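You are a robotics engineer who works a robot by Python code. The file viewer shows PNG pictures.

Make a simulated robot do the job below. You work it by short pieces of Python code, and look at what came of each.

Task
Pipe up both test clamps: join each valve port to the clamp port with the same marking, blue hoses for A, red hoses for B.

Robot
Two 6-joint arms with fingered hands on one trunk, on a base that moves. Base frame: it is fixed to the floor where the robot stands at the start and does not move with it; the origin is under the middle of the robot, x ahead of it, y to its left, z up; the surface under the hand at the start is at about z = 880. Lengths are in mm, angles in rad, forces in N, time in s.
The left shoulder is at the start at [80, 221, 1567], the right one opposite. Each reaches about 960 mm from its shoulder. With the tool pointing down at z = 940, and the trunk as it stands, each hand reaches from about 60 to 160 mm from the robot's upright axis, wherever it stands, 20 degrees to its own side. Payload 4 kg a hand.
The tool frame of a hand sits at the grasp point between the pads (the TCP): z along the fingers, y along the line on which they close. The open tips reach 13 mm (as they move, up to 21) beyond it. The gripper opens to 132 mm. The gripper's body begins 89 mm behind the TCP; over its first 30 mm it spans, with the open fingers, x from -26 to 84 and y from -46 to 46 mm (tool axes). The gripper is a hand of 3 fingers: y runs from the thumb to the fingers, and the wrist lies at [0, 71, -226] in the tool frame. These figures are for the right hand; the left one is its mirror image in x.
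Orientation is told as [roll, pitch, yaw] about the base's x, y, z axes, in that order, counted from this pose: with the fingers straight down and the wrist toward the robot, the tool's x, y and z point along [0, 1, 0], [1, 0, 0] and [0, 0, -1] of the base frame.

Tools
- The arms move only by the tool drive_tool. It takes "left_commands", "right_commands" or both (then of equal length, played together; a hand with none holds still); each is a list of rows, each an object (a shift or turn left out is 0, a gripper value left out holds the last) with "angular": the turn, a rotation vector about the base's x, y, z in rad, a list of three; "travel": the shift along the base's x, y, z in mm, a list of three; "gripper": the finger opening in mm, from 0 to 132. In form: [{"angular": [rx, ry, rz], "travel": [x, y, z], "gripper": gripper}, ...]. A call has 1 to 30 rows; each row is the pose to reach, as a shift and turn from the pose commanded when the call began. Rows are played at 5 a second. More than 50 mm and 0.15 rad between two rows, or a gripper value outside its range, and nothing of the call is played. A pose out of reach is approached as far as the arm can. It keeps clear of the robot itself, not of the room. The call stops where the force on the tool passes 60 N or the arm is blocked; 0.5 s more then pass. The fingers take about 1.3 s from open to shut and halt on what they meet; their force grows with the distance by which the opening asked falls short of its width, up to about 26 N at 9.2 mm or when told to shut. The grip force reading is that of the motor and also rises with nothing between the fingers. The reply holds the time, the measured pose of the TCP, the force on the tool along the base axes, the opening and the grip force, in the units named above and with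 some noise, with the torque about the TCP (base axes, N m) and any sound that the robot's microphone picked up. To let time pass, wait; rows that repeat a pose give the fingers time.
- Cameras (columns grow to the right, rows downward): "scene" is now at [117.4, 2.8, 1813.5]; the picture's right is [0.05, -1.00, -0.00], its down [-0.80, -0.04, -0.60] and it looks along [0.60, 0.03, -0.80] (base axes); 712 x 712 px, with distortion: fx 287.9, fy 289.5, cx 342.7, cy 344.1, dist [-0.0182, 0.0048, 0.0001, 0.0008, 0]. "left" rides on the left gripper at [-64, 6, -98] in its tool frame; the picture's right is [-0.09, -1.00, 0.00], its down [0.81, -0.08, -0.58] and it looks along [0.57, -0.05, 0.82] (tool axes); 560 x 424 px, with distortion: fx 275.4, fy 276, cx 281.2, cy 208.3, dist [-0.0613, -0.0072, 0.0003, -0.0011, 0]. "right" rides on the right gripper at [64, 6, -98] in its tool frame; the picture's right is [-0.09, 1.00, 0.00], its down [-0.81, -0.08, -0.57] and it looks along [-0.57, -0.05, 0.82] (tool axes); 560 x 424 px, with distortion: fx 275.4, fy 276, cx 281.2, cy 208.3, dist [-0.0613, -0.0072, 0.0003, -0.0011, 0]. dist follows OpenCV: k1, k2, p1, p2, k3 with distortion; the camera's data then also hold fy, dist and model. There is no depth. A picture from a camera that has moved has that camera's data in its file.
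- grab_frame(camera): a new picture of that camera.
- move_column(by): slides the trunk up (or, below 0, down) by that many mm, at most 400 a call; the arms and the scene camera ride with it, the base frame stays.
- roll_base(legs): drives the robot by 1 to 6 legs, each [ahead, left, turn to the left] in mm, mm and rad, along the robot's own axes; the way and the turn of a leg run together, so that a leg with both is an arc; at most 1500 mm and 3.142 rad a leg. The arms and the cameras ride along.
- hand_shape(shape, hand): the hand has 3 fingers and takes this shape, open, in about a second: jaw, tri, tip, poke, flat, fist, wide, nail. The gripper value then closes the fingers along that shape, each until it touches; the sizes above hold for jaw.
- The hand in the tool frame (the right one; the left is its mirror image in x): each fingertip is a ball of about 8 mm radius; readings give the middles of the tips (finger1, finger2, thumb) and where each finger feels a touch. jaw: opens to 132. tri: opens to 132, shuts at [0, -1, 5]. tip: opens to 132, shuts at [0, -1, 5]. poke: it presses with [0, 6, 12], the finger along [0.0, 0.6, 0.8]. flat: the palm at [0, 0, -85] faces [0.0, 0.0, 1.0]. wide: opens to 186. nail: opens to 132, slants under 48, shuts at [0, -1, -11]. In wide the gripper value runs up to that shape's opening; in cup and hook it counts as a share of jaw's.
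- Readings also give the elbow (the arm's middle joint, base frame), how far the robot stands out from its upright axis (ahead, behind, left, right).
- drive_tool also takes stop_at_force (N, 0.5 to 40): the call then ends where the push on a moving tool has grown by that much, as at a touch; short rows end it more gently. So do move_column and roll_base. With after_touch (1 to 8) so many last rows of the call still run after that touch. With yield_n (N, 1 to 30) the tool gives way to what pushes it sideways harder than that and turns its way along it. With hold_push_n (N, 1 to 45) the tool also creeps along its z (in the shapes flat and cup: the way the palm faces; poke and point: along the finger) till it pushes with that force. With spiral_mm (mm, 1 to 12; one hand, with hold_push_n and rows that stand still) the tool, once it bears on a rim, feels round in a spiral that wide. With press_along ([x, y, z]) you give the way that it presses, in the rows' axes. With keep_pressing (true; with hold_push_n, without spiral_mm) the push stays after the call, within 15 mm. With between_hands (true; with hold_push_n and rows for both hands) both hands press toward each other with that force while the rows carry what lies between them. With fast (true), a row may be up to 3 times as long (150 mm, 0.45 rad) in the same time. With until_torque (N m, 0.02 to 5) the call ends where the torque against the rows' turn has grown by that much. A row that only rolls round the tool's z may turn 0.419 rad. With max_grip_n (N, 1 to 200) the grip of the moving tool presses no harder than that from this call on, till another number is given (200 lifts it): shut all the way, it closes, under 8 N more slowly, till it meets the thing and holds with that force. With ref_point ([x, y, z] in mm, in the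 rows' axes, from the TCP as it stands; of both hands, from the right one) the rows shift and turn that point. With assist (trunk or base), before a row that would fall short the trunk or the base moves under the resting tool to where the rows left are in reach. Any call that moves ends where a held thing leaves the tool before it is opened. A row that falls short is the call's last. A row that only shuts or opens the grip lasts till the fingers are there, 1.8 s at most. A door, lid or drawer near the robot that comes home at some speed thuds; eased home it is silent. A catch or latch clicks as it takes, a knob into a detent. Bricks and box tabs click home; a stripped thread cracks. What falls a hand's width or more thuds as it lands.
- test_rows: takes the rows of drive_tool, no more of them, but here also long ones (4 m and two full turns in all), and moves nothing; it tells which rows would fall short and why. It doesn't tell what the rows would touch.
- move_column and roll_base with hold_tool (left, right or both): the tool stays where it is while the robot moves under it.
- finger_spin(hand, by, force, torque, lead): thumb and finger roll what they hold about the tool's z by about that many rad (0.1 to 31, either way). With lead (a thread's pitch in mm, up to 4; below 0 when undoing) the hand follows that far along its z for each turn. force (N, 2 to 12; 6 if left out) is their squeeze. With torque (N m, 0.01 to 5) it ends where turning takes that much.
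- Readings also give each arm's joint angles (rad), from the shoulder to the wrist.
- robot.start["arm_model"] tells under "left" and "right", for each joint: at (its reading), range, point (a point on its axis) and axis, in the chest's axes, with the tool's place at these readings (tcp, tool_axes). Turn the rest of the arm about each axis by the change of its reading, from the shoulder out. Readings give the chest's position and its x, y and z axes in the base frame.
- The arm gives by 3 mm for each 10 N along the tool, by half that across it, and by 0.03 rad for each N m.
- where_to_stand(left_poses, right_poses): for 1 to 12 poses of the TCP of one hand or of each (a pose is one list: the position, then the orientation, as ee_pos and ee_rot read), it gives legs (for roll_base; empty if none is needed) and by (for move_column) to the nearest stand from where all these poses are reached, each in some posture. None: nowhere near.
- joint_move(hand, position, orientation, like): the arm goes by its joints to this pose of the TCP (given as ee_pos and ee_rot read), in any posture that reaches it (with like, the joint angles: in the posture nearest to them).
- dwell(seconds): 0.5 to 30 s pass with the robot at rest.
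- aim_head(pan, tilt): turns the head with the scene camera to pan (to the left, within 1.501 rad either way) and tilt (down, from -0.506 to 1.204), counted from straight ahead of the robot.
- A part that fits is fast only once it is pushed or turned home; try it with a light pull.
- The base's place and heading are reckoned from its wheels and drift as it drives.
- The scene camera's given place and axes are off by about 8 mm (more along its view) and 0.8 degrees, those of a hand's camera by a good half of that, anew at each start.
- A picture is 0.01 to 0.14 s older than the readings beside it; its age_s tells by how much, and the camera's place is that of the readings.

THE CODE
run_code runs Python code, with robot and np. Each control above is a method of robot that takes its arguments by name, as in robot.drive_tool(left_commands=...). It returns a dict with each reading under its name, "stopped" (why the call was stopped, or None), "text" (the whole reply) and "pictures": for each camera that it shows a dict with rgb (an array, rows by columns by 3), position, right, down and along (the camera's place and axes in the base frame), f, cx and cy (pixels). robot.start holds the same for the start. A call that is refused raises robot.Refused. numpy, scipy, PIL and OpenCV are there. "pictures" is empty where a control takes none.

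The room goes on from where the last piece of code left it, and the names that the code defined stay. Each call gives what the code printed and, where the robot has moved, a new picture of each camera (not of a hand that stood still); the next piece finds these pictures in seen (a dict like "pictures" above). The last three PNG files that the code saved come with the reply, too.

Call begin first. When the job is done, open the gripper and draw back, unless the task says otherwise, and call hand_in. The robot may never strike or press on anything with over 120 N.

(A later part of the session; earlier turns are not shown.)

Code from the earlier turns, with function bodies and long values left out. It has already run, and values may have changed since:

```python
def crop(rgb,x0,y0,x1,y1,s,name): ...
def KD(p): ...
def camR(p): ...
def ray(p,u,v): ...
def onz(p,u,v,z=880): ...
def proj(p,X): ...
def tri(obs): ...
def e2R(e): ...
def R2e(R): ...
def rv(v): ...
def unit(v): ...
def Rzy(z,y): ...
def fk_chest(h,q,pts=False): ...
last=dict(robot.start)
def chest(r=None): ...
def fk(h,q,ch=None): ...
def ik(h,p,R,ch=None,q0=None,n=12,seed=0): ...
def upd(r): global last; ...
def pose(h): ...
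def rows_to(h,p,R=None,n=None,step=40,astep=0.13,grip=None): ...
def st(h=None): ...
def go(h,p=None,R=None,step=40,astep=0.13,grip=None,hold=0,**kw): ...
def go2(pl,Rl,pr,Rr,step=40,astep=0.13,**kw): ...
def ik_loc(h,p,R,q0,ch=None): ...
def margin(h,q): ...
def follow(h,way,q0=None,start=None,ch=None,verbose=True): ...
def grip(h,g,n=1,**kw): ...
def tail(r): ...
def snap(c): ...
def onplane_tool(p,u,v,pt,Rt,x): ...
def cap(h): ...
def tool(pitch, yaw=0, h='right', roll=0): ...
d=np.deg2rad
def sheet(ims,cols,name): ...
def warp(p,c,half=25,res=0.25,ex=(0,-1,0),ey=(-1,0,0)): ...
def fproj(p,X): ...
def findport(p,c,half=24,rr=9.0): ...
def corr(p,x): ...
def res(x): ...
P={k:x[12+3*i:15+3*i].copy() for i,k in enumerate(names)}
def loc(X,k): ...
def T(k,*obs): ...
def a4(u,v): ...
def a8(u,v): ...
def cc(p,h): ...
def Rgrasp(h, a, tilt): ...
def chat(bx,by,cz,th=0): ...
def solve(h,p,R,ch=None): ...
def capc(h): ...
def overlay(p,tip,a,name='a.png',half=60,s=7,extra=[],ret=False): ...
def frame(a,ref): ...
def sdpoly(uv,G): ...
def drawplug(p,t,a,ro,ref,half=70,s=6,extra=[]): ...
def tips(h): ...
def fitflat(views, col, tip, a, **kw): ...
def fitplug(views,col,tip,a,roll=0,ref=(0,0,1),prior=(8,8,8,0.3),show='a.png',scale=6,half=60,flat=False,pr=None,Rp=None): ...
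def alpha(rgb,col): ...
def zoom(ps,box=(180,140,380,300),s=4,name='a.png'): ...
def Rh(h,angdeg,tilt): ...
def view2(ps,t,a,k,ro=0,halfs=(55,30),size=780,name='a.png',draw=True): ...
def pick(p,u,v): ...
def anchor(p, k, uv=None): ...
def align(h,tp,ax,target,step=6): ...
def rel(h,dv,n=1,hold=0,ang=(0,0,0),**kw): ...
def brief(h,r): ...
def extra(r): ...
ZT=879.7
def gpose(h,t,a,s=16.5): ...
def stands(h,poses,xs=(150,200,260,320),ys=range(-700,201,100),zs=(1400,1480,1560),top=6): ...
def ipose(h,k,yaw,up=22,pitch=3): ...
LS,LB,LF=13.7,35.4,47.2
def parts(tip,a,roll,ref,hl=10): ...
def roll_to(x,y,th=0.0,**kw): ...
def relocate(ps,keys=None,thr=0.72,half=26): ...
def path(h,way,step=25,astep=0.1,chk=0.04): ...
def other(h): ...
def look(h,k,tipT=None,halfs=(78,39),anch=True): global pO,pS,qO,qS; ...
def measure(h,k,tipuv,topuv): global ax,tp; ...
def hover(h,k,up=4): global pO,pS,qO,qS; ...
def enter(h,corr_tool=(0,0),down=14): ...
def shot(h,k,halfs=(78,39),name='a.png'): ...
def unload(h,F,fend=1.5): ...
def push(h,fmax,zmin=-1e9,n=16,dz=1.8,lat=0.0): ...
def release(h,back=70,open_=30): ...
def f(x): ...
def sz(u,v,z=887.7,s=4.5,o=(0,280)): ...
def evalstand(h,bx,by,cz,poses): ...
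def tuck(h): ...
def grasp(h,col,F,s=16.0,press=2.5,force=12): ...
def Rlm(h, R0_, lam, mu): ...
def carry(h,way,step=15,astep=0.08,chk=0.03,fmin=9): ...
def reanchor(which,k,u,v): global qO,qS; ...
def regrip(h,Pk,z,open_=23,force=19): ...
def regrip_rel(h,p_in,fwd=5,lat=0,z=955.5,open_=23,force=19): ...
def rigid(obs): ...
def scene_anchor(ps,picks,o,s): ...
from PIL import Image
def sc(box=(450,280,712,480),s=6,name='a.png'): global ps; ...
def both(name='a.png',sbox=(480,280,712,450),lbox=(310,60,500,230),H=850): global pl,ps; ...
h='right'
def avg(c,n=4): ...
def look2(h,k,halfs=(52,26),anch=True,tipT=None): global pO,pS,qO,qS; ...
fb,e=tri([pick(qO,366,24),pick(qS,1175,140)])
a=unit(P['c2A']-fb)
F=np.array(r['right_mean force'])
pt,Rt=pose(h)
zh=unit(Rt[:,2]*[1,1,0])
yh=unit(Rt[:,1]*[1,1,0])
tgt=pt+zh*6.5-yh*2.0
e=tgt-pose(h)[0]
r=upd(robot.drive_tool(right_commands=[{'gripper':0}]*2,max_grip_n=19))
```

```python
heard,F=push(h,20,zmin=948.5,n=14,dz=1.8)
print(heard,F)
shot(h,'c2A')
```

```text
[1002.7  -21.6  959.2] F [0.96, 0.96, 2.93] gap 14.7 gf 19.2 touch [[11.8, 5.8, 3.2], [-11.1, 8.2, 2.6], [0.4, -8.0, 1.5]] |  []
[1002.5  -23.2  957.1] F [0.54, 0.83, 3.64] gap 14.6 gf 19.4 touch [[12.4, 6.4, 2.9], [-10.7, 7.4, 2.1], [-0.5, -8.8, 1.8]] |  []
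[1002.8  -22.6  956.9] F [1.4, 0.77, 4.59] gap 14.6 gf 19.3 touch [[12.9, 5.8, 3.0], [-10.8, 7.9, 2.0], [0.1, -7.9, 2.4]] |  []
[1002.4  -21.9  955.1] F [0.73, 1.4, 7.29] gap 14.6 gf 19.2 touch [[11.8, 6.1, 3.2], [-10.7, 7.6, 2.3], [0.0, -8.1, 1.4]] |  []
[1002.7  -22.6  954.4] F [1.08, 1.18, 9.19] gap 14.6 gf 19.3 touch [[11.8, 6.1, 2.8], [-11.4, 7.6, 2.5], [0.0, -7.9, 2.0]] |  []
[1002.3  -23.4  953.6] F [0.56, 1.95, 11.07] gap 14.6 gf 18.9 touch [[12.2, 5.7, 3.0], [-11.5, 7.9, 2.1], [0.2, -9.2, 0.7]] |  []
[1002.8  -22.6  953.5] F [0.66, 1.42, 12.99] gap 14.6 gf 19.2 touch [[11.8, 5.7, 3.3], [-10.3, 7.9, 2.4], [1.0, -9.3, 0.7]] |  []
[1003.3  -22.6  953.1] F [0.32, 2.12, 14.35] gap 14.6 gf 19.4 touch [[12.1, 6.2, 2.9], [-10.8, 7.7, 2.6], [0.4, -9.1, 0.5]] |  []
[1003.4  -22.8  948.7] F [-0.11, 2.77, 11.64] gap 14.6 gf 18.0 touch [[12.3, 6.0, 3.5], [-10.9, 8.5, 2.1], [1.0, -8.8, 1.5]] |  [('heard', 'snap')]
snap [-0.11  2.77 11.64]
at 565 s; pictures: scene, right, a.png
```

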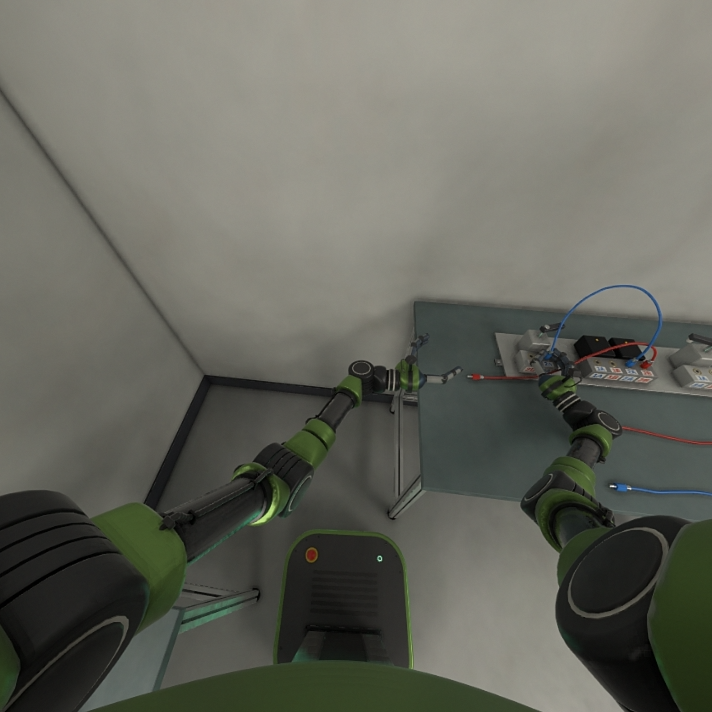

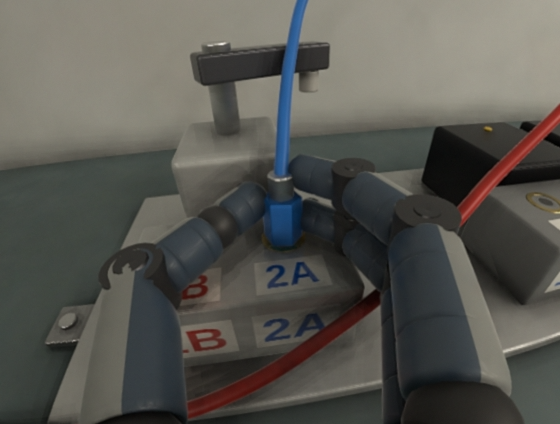

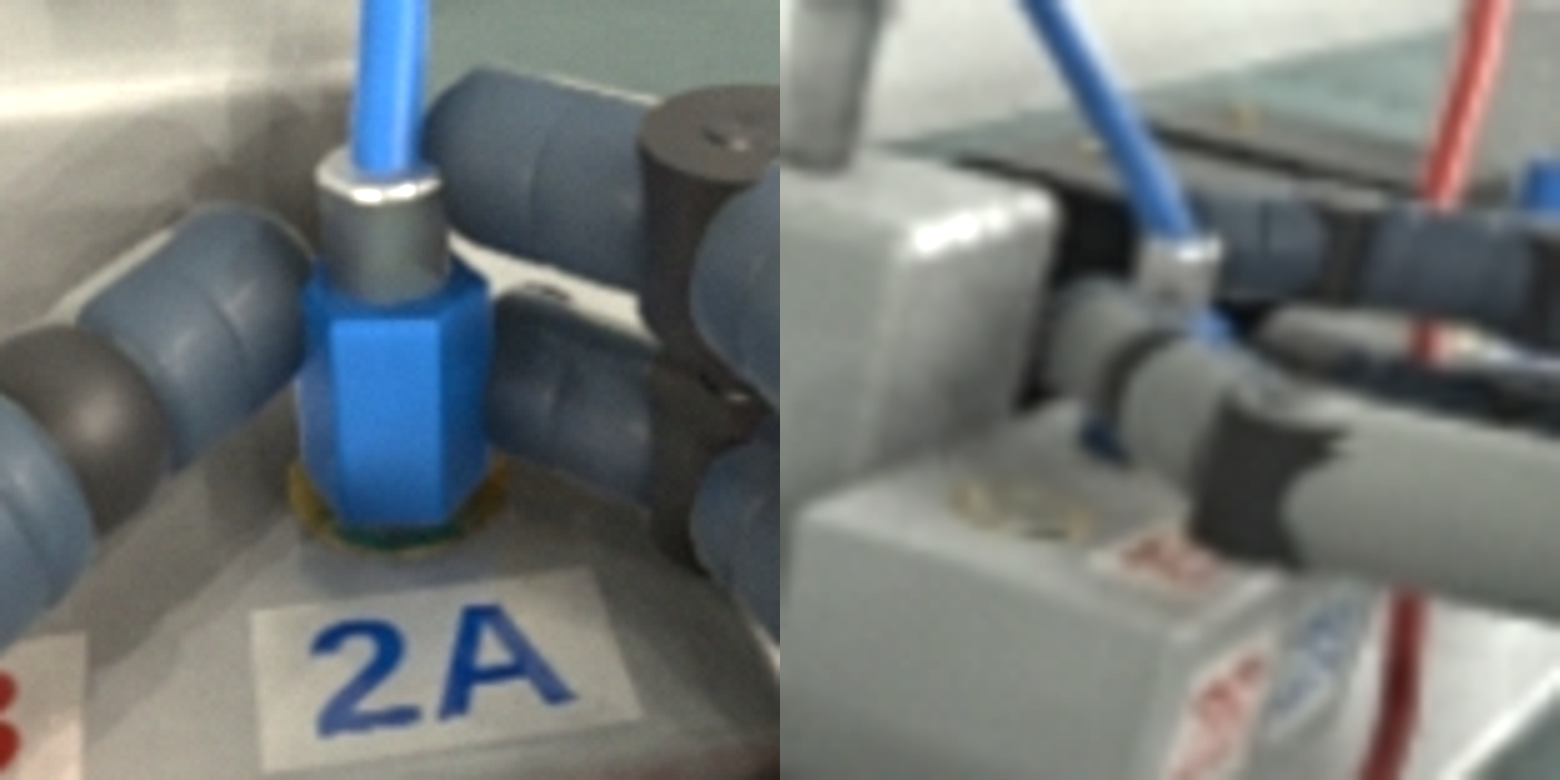

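```python
heard,F=push(h,16,zmin=946.5,n=3,dz=1.5)
F=unload(h,F,3)
release(h,50)
shot(h,'c2A')
```

```text
[1003.2  -22.7  948.4] F [0.7, 2.6, 13.58] gap 14.6 gf 19.0 touch [[11.6, 6.5, 2.8], [-11.1, 7.9, 1.9], [0.0, -9.6, 1.2]] |  []
[1003.8  -23.8  946. ] F [1.22, 2.3, 15.51] gap 14.1 gf 18.8 touch [[12.2, 5.6, 0.4], [-13.4, 8.7, 1.5], [-0.1, -8.8, -1.0]] |  []
[1004.   -23.7  946.3] F [1.36, 1.25, 9.91] gap 14.0 gf 18.7 touch [[12.1, 6.0, 1.2], [-12.2, 8.9, 1.8], [0.1, -9.5, -0.7]] |  []
[1003.8  -23.9  947.9] F [2.98, 1.24, 4.68] gap 14.0 gf 18.3 touch [[12.3, 6.2, 1.6], [-12.9, 7.6, 2.1], [-0.1, -8.9, -0.1]] |  []
[1003.5  -23.6  948. ] F [4.24, -0.5, 1.44] gap 13.8 gf 18.8 touch [[12.0, 6.3, 0.9], [-12.7, 8.3, 1.8], [-0.6, -9.3, -1.0]] |  []
[1004.1  -23.8  948.1] F [0.52, 0.39, -0.15] gap 29.7 gf 0.0 touch None |  []
[953.6 -14.9 951.4] F [0.4, -0.2, -0.1] gap 29.8 gf 0.1 touch None |  []
at 573 s; pictures: scene, right, a.png
```

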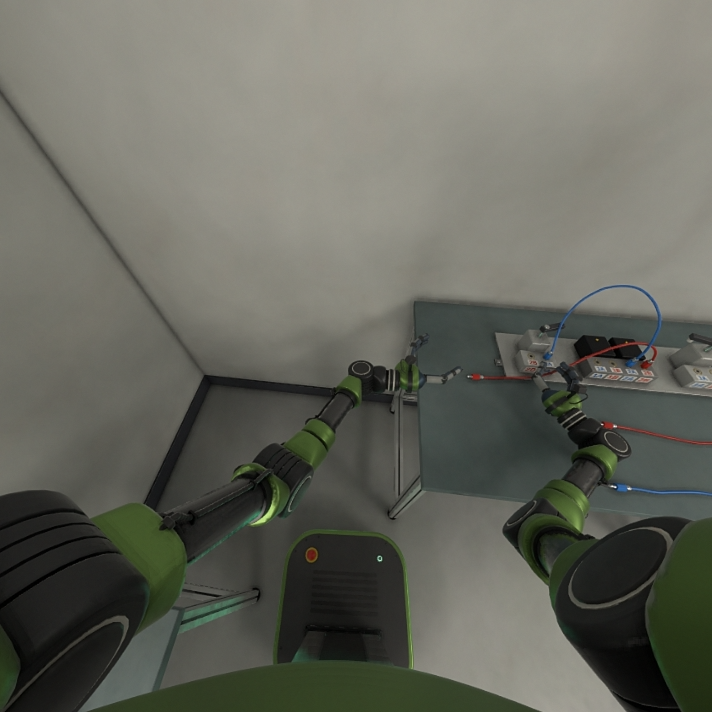

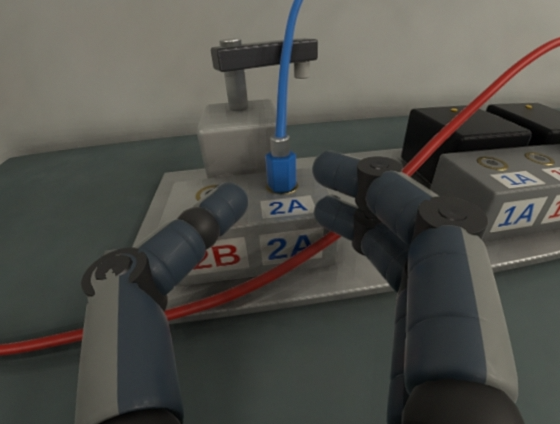

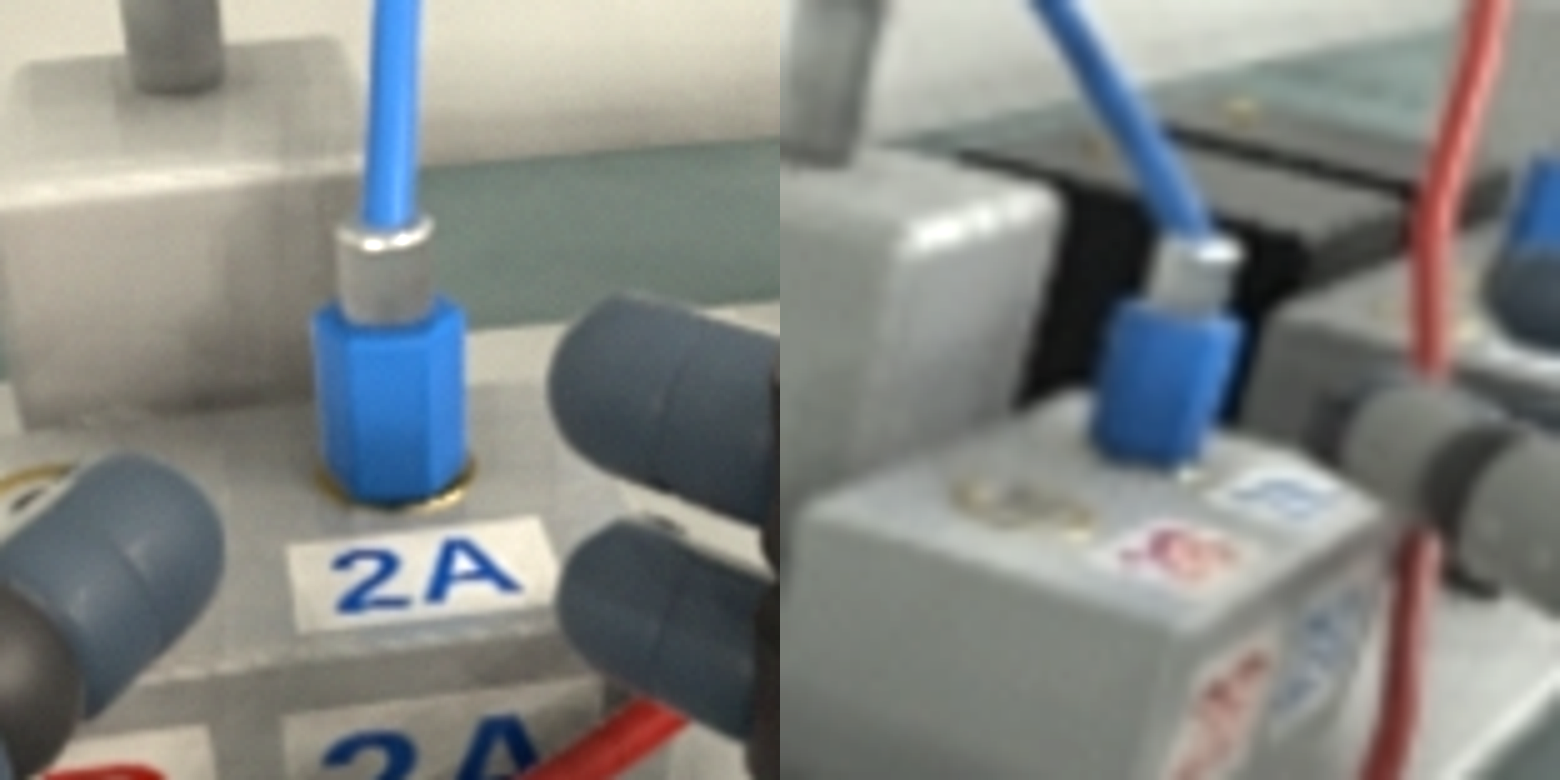

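```python
r=path('left',[([965,440,1010],tool(d(-8),d(-58),'left'))],step=30)
r=path('right',[([915,-5,1000],tool(d(15),d(-15),'right')),([900,90,1020],Rh('right',135,-45)),([935,200,975],Rh('right',97,0))],step=35,astep=0.13)
p=capc('right'); Image.fromarray(p['rgb']).resize((1120,848),Image.BICUBIC).save('a.png')
```

```text
left [ 965.  440. 1010.] q [-0.241  0.416  0.     0.98   1.689 -1.526 -0.27 ] margin 0.48 err 0.0 maxstep 0.13
[ 963.9  441.3 1009.7] F [0.0, -0.1, -0.1] gap 110.6 gf 0.0 touch None |  []
right [ 915.   -5. 1000.] q [ 0.948  0.166  0.     1.573  1.336 -1.411  0.378] margin 0.60 err 0.0 maxstep 0.30
right [ 900.   90. 1020.] q [ 0.547  0.055  0.     2.075  0.52  -1.267  1.616] margin 0.49 err 0.0 maxstep 0.26
right [935. 200. 975.] q [ 0.34   0.328  0.     1.775  0.273 -1.457  2.771] margin 0.23 err 0.0 maxstep 0.20
[935.6 199.9 975.2] F [1.1, -0.1, 0.7] gap 29.9 gf 0.1 touch None |  []
at 580 s; pictures: scene, right, left, a.png
```

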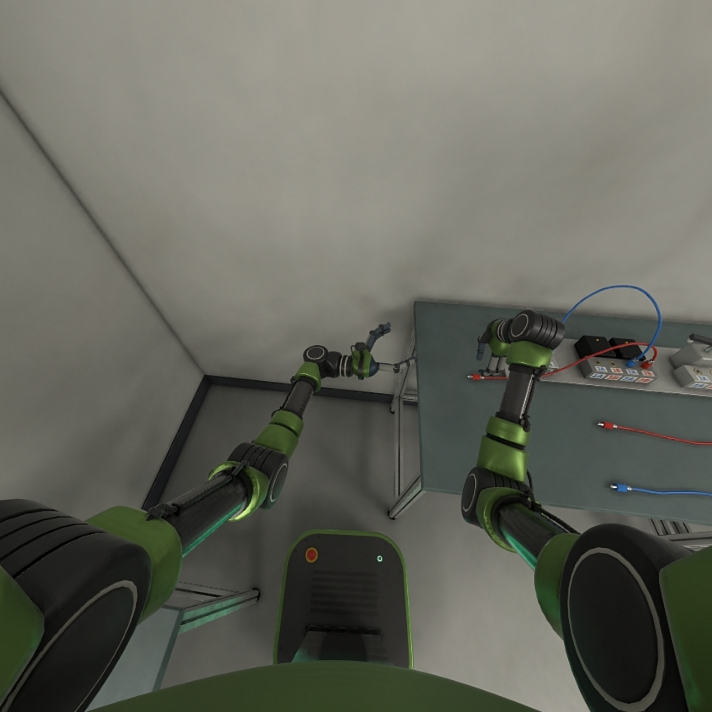

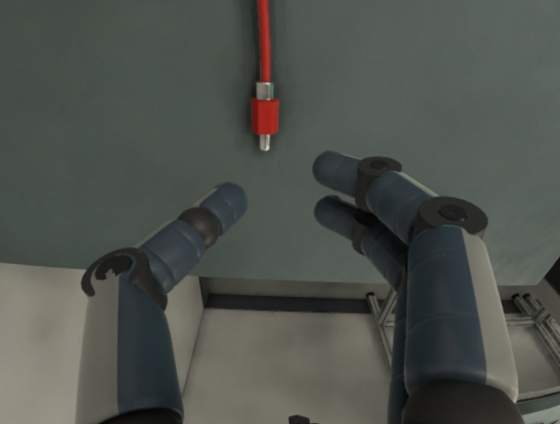

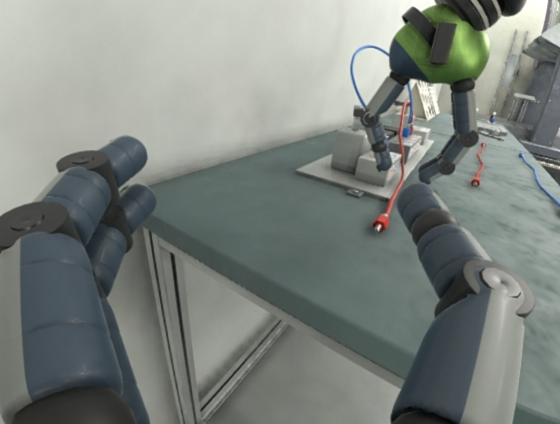

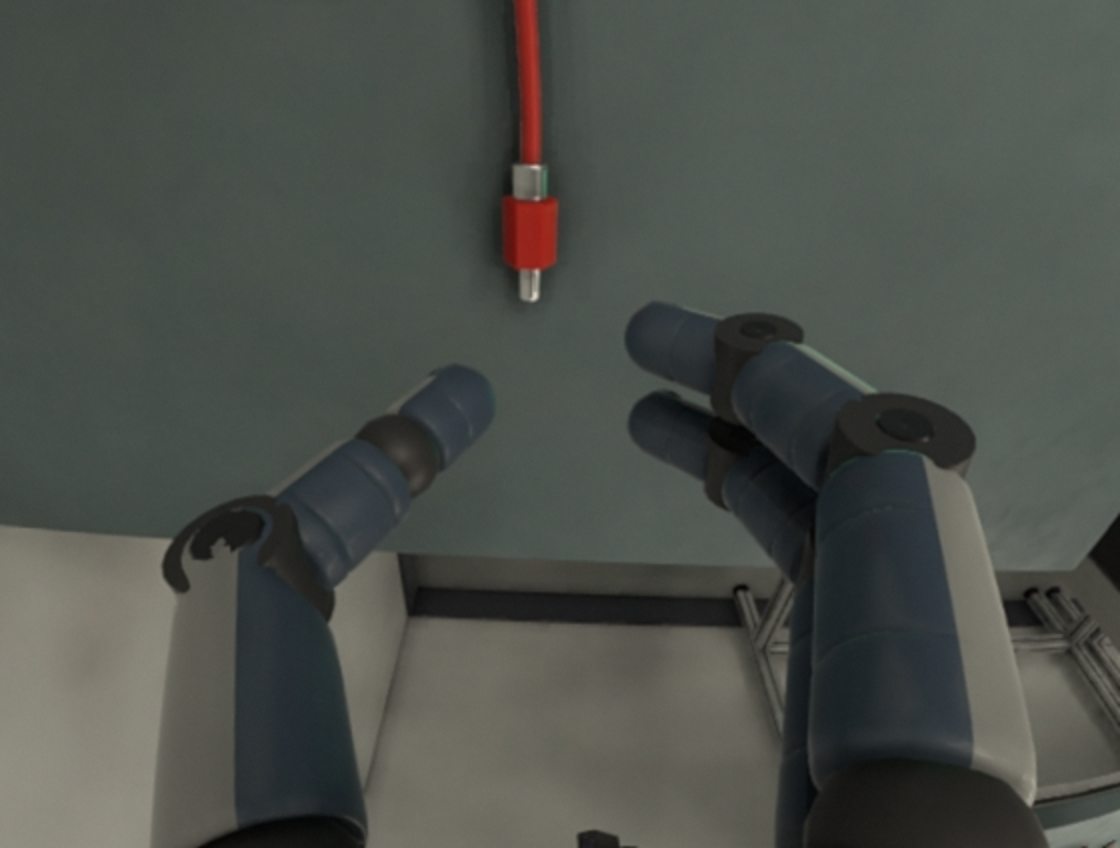

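```python
t0=onz(p,264.5,149,ZT+8); t1=onz(p,264.8,82,ZT+8); print(t0,t1)
F2=fitflat([p],'red',t0,t0-t1,show='b.png'); print(F2, np.degrees(np.arctan2(F2[1][1],F2[1][0])))
g,Rg=gpose('right',F2[0],F2[1],17); o=follow('right',[(g,Rg)])
```

```text
[945.88  213.123 887.7  ] [945.199 167.649 887.7  ]
(array([946.144, 213.312, 887.702]), array([0.021, 1.   , 0.   ]), np.float64(-0.03638915639475135), 0.07021572776072602) 88.77701140119892
right [945.489 182.619 895.   ] q [ 0.349  0.293  0.     1.583  0.202 -1.207  2.839] margin 0.16 err 0.0 maxstep 0.13
at 580 s; pictures: b.png
```

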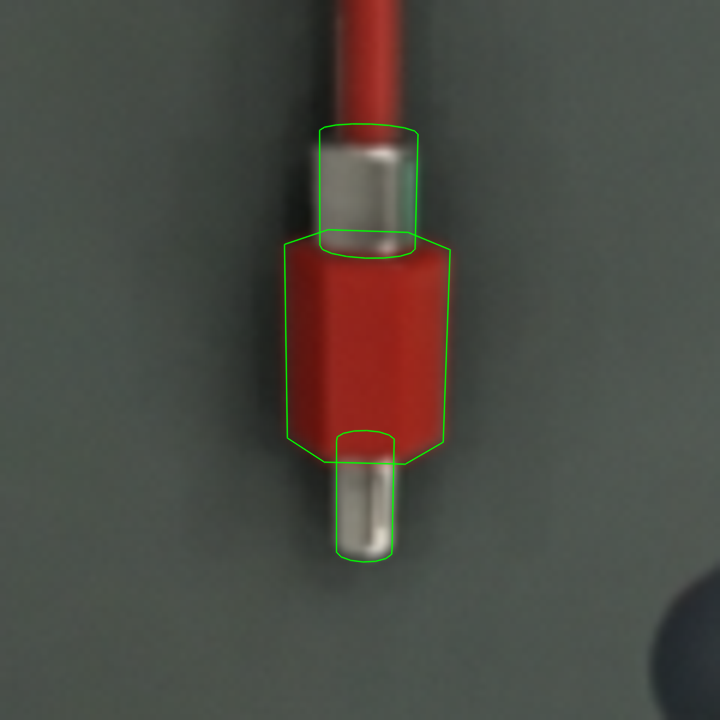

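```python
F2=grasp('right','red',F2,s=16.5,press=2.5); REF=snap('right')
```

```text
fit (array([947.74 , 213.627, 887.684]), array([ 0.018,  1.   , -0.   ]), np.float64(-0.03457146630838343), 0.0882381647257789)
[948.9 183.1 893.9] F [-0.1, 0.4, 1.3] gap 27.9 gf 0.1 touch [None, None, [-0.1, -24.0, 15.4]] | stopped in row 11 (right hand): the force on the tool changed by as mu []
[[11.7, 21.9, 5.2], [-11.7, 22.4, 5.2], [-0.4, -22.3, 4.4]]
offset in tool [-0.302  1.704 -1.1  ]
[949.  183.3 894. ] F [-0.33, 0.29, 3.61] gap 22.0 gf 0.0 touch [[11.6, 18.5, 15.8], [-12.3, 19.2, 15.2], [0.5, -23.2, 15.8]] |  []
[[12.4, 20.1, 5.0], [-11.3, 18.7, 4.5], [-0.2, -21.5, 3.9]]
[949.  183.5 893.4] F [0.21, 0.07, 3.17] gap 13.7 gf 11.9 touch [[8.8, 8.2, 6.3], [-11.2, 8.7, 6.7], [-1.0, -9.2, 5.9]] |  []
[[11.4, 12.4, 4.8], [-12.5, 14.4, 5.1], [-0.3, -15.4, 2.6]]
[948.9 182.9 911.6] F [-0.4, -0.4, -0.9] gap 13.7 gf 11.8 touch [[9.0, 9.3, 5.6], [-10.8, 8.4, 5.4], [-1.0, -9.4, 5.9]] |  []
[[11.4, 12.4, 4.8], [-12.5, 14.4, 5.1], [-0.3, -15.4, 2.6]]
at 589 s; pictures: scene, right, b.png, a.png
```

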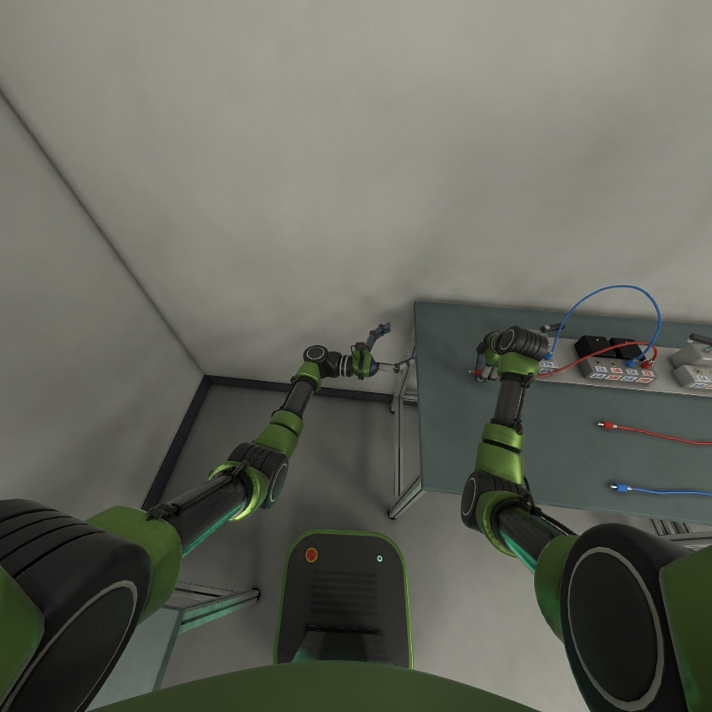

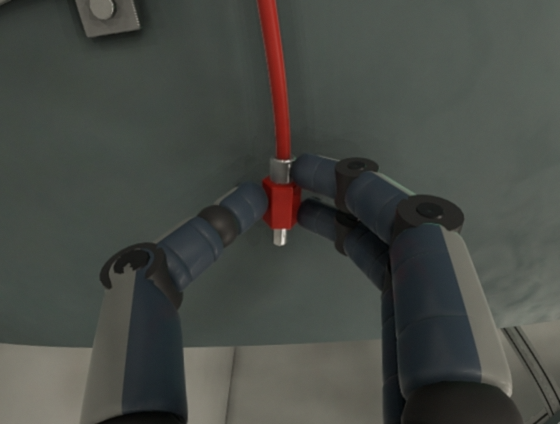

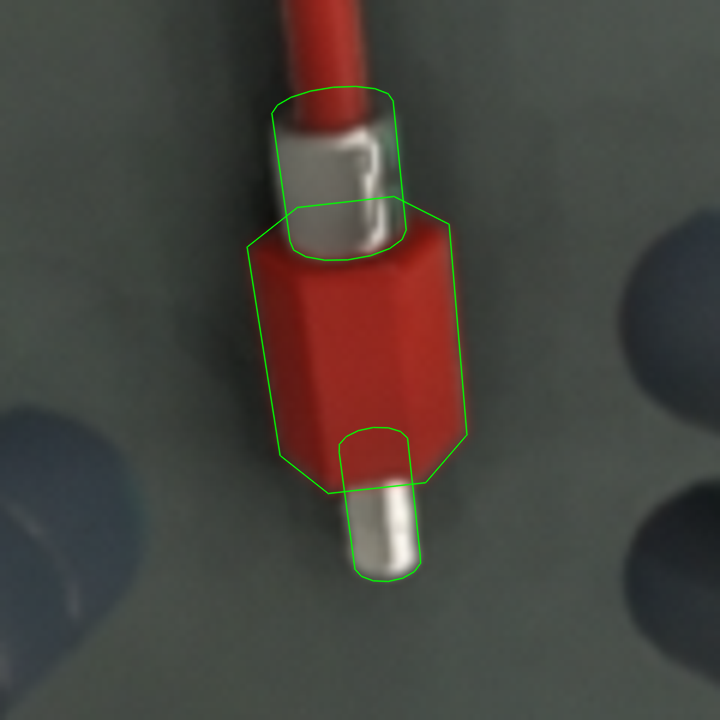

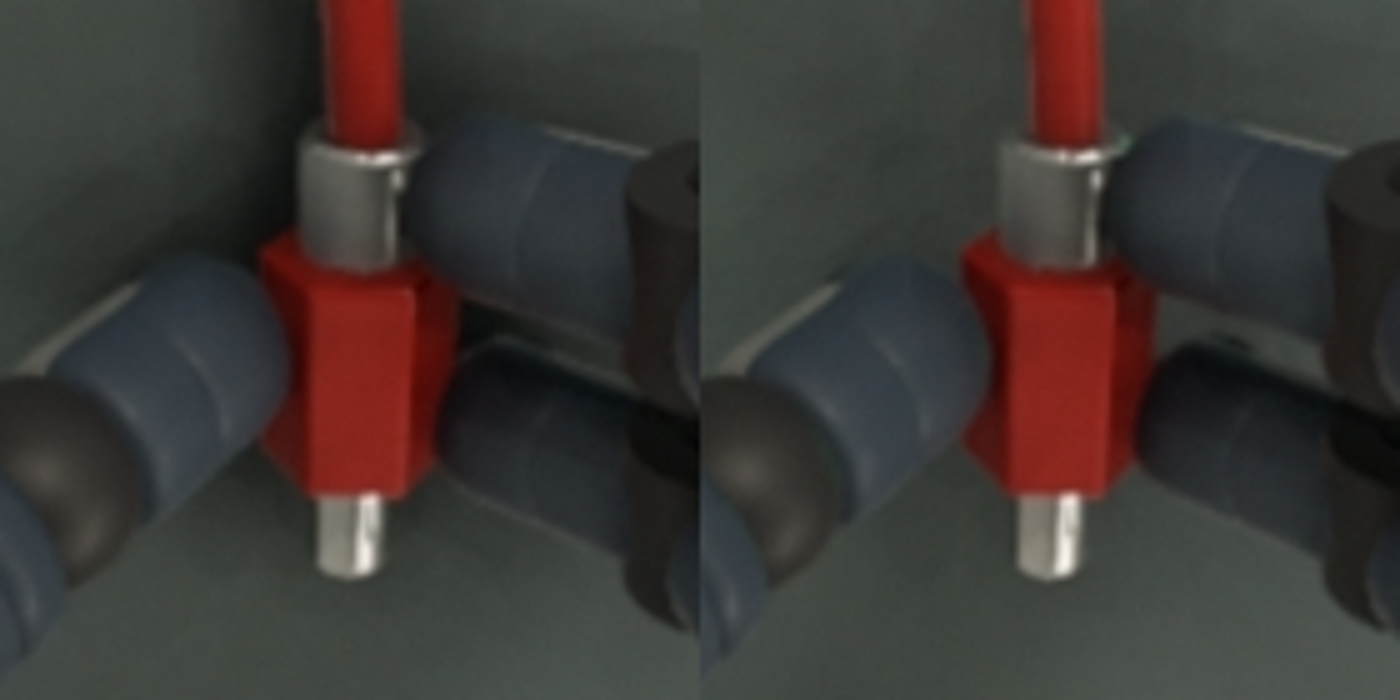

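```python
r=carry('right',[([880,160,904],Rh('right',110,0)),([875,110,903],Rh('right',125,0)),([885,65,903],Rh('right',140,0))],step=11,astep=0.07)
both(H=700)
```

```text
right [880. 160. 904.] q [ 0.495  0.198  0.     1.741  0.49  -1.434  2.389] margin 0.31 err 0.0 maxstep 0.16
right [875. 110. 903.] q [ 0.615  0.292  0.     1.609  0.64  -1.596  2.065] margin 0.41 err 0.0 maxstep 0.17
right [885.  65. 903.] q [ 0.684  0.434  0.     1.396  0.709 -1.74   1.774] margin 0.27 err 0.0 maxstep 0.15
[879.8 160.7 904.3] F [-0.3, -0.5, 0.5] gap 13.6 gf 12.0 touch [[9.5, 8.3, 5.8], [-10.8, 7.3, 6.5], [-1.2, -8.6, 6.1]] |  []
[875.7 110.4 902.5] F [-0.2, -0.2, 0.5] gap 13.7 gf 12.0 touch [[8.9, 9.5, 5.7], [-11.9, 7.6, 5.2], [-1.3, -9.7, 6.7]] |  []
[884.2  64.9 903.7] F [0.2, -0.4, -1.0] gap 13.8 gf 12.2 touch [[10.2, 8.7, 5.8], [-11.3, 7.9, 6.4], [-1.2, -8.4, 6.0]] |  []
at 594 s; pictures: scene, right, c.png, a.png
```

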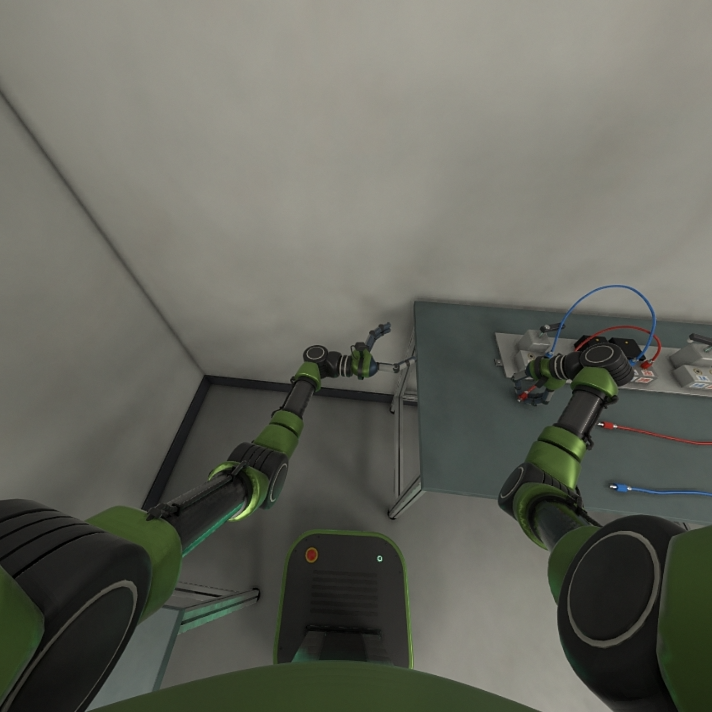

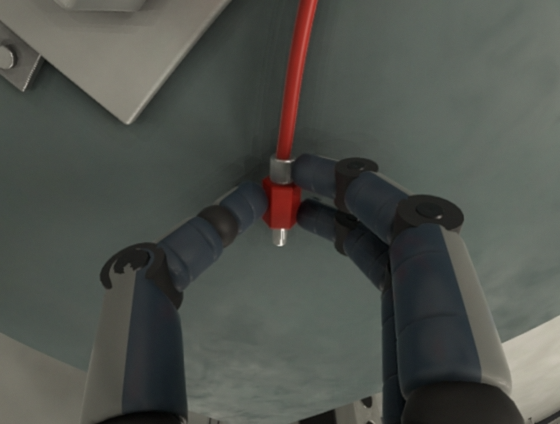

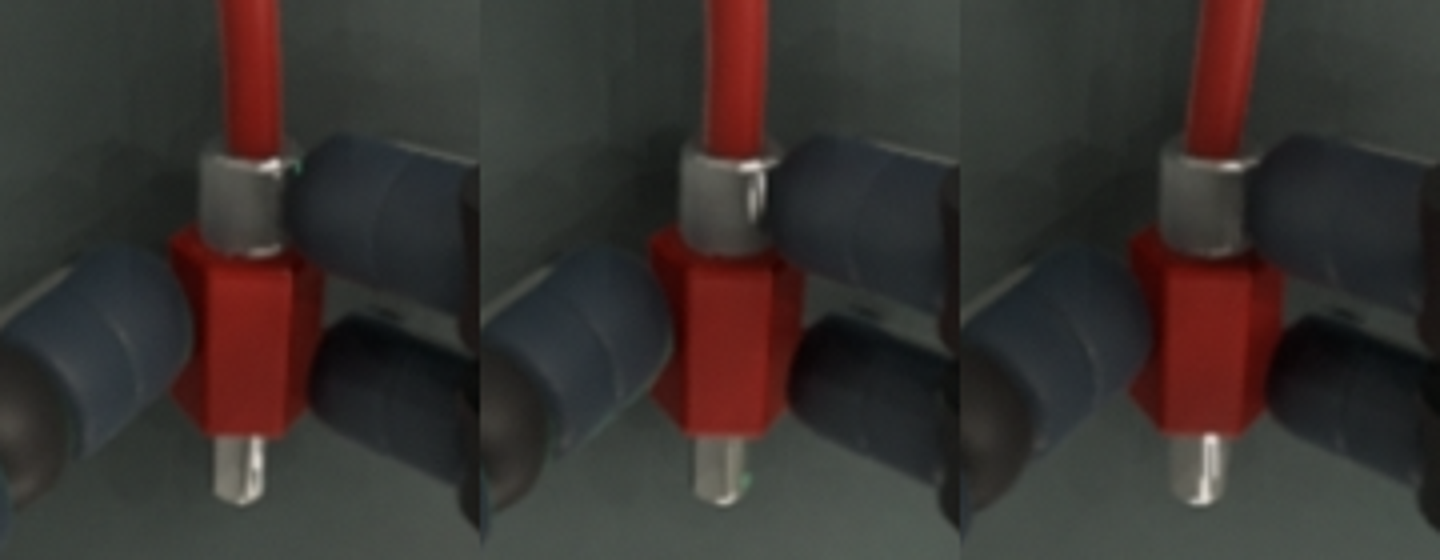

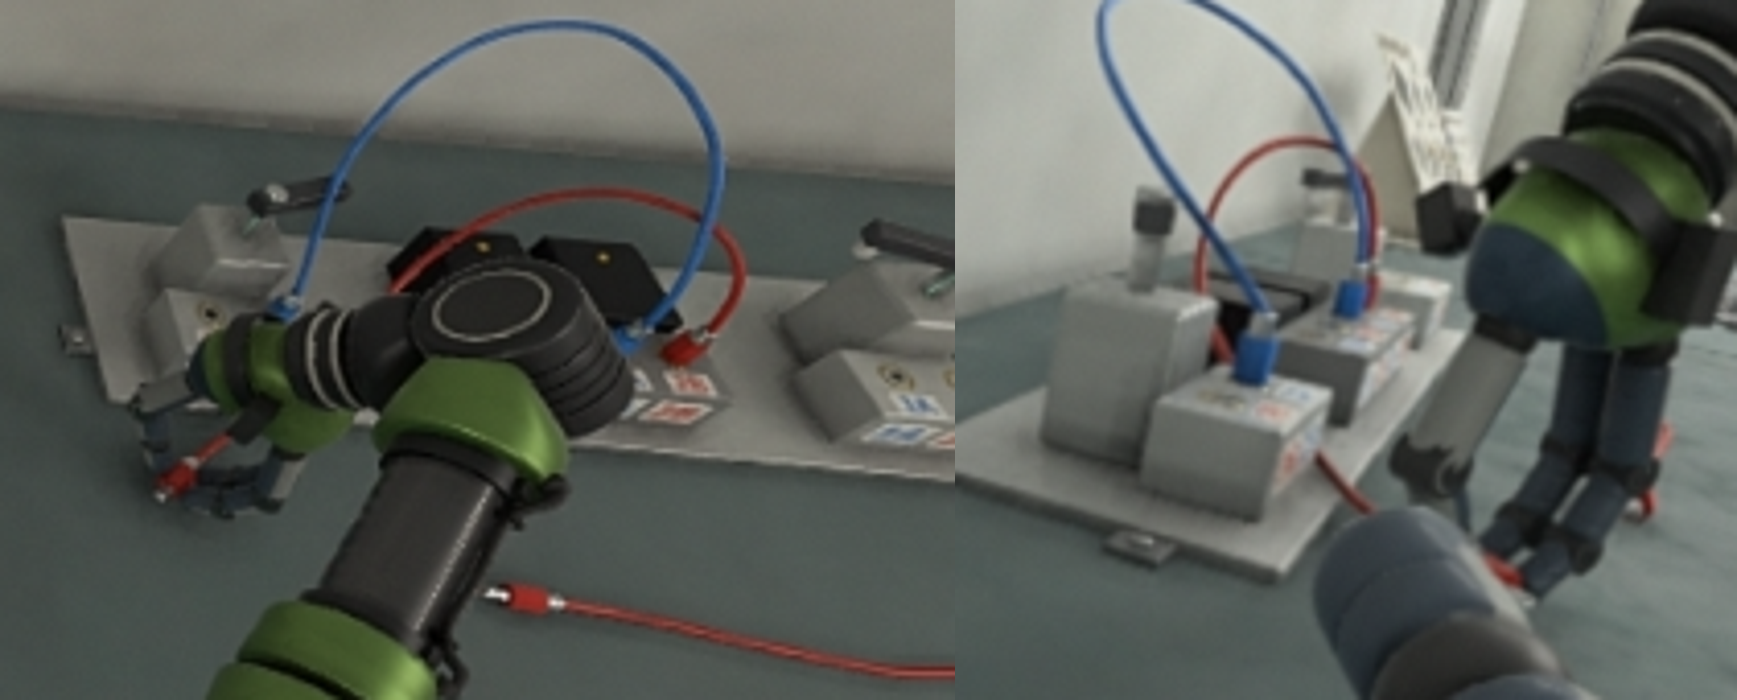

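```python
r=carry('right',[([893,25,903],Rh('right',145,0)),([900,-15,906],Rh('right',155,-12))],step=10,astep=0.07)
both(H=700)
```

```text
right [893.  25. 903.] q [ 0.729  0.548  0.     1.212  0.711 -1.771  1.628] margin 0.24 err 0.0 maxstep 0.21
right [900. -15. 906.] q [ 0.792  0.545  0.     1.212  0.736 -1.764  1.315] margin 0.24 err 0.0 maxstep 0.16
[892.5  24.7 902.2] F [0.3, 0.3, 0.2] gap 13.8 gf 12.0 touch [[9.9, 7.6, 6.5], [-11.2, 7.9, 6.4], [-1.0, -9.7, 5.1]] |  []
[901.3 -15.2 905.7] F [-0.4, -0.5, -0.2] gap 13.7 gf 11.0 touch [[10.3, 7.0, 5.5], [-11.0, 8.0, 5.1], [-0.3, -8.7, 7.0]] |  []
at 597 s; pictures: scene, right, c.png, a.png
```

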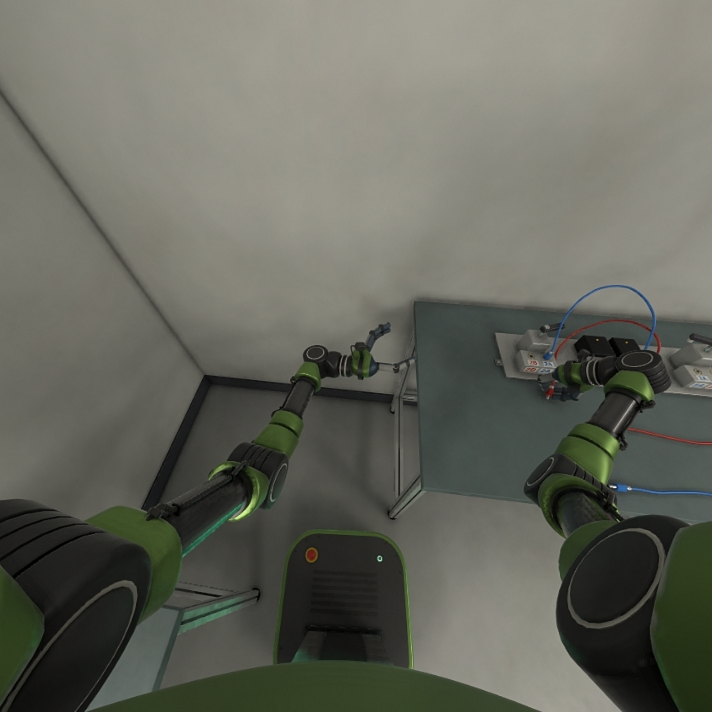

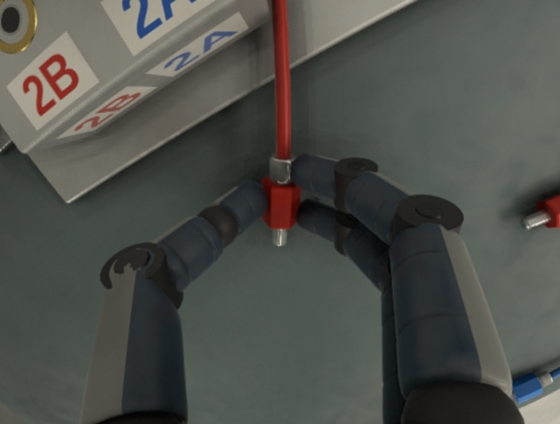

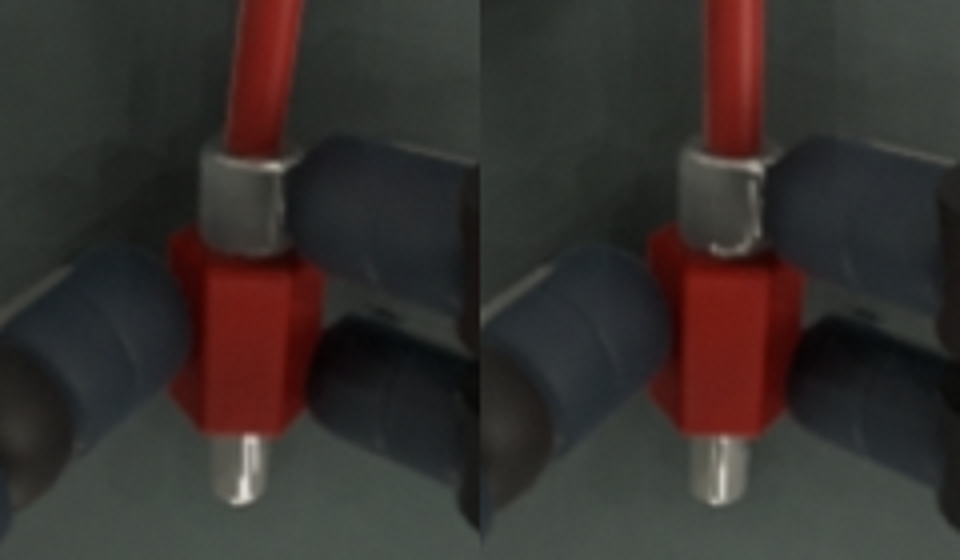

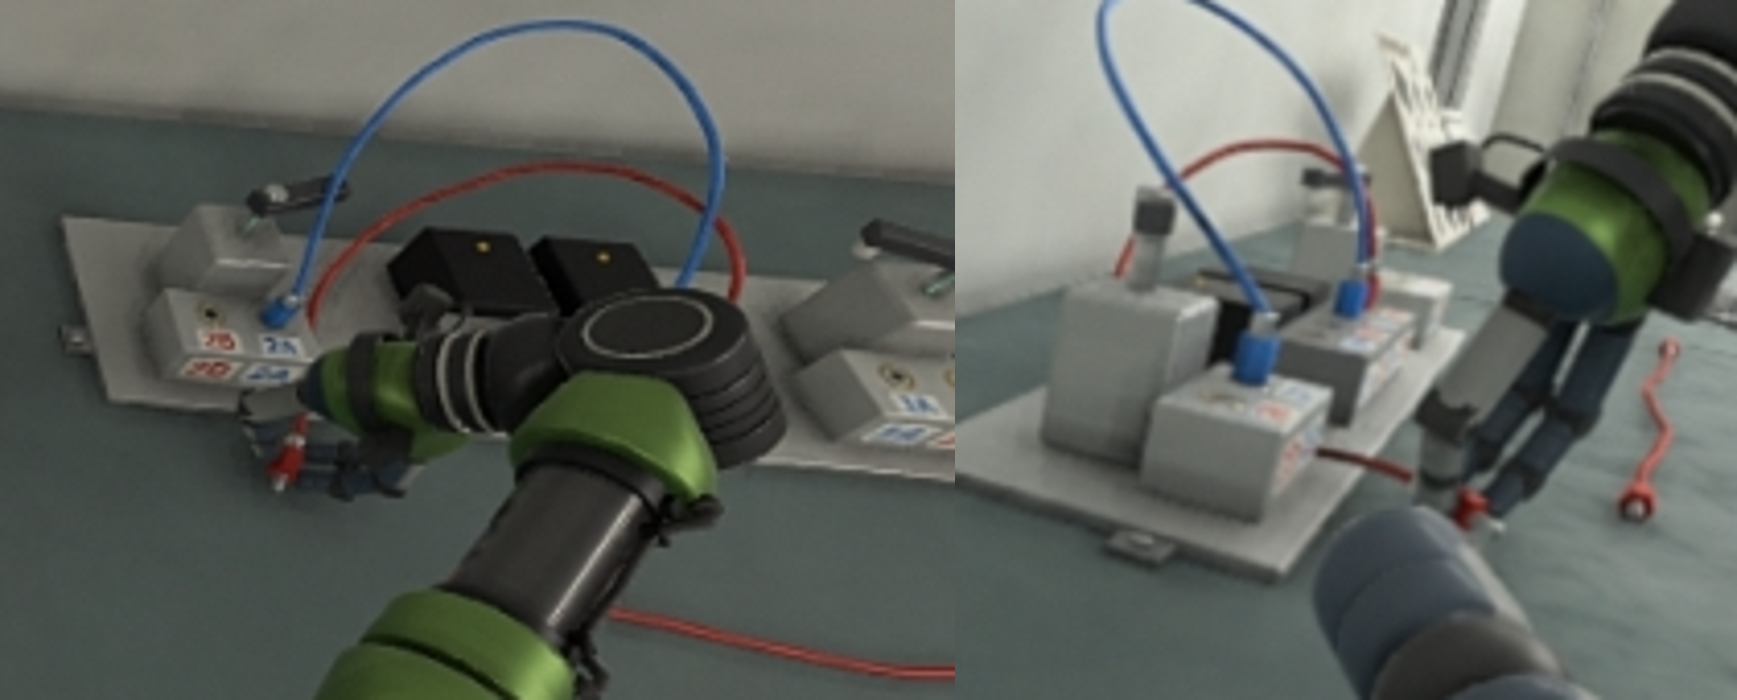

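```python
r=carry('right',[([910,-25,950],Rh('right',160,-40)),([935,-25,1005],Rh('right',160,-70))],step=9,astep=0.06)
both(H=700,lbox=(310,30,500,220))
```

```text
right [910. -25. 950.] q [ 0.874  0.35   0.     1.509  0.926 -1.614  0.979] margin 0.27 err 0.0 maxstep 0.10
right [ 935.  -25. 1005.] q [ 0.902  0.219  0.     1.574  1.231 -1.33   0.537] margin 0.47 err 0.0 maxstep 0.13
[908.5 -26.5 950.8] F [-1.2, 0.0, 0.1] gap 13.7 gf 12.0 touch [[9.8, 7.3, 6.5], [-10.9, 8.0, 5.3], [-0.5, -9.2, 6.5]] |  []
[ 935.7  -24.9 1005. ] F [-0.8, 0.4, -1.5] gap 12.4 gf 12.1 touch [[9.8, 7.3, 6.2], [-10.7, 7.6, 4.2], [-1.5, -9.7, 7.1]] |  []
at 602 s; pictures: scene, right, c.png, a.png
```

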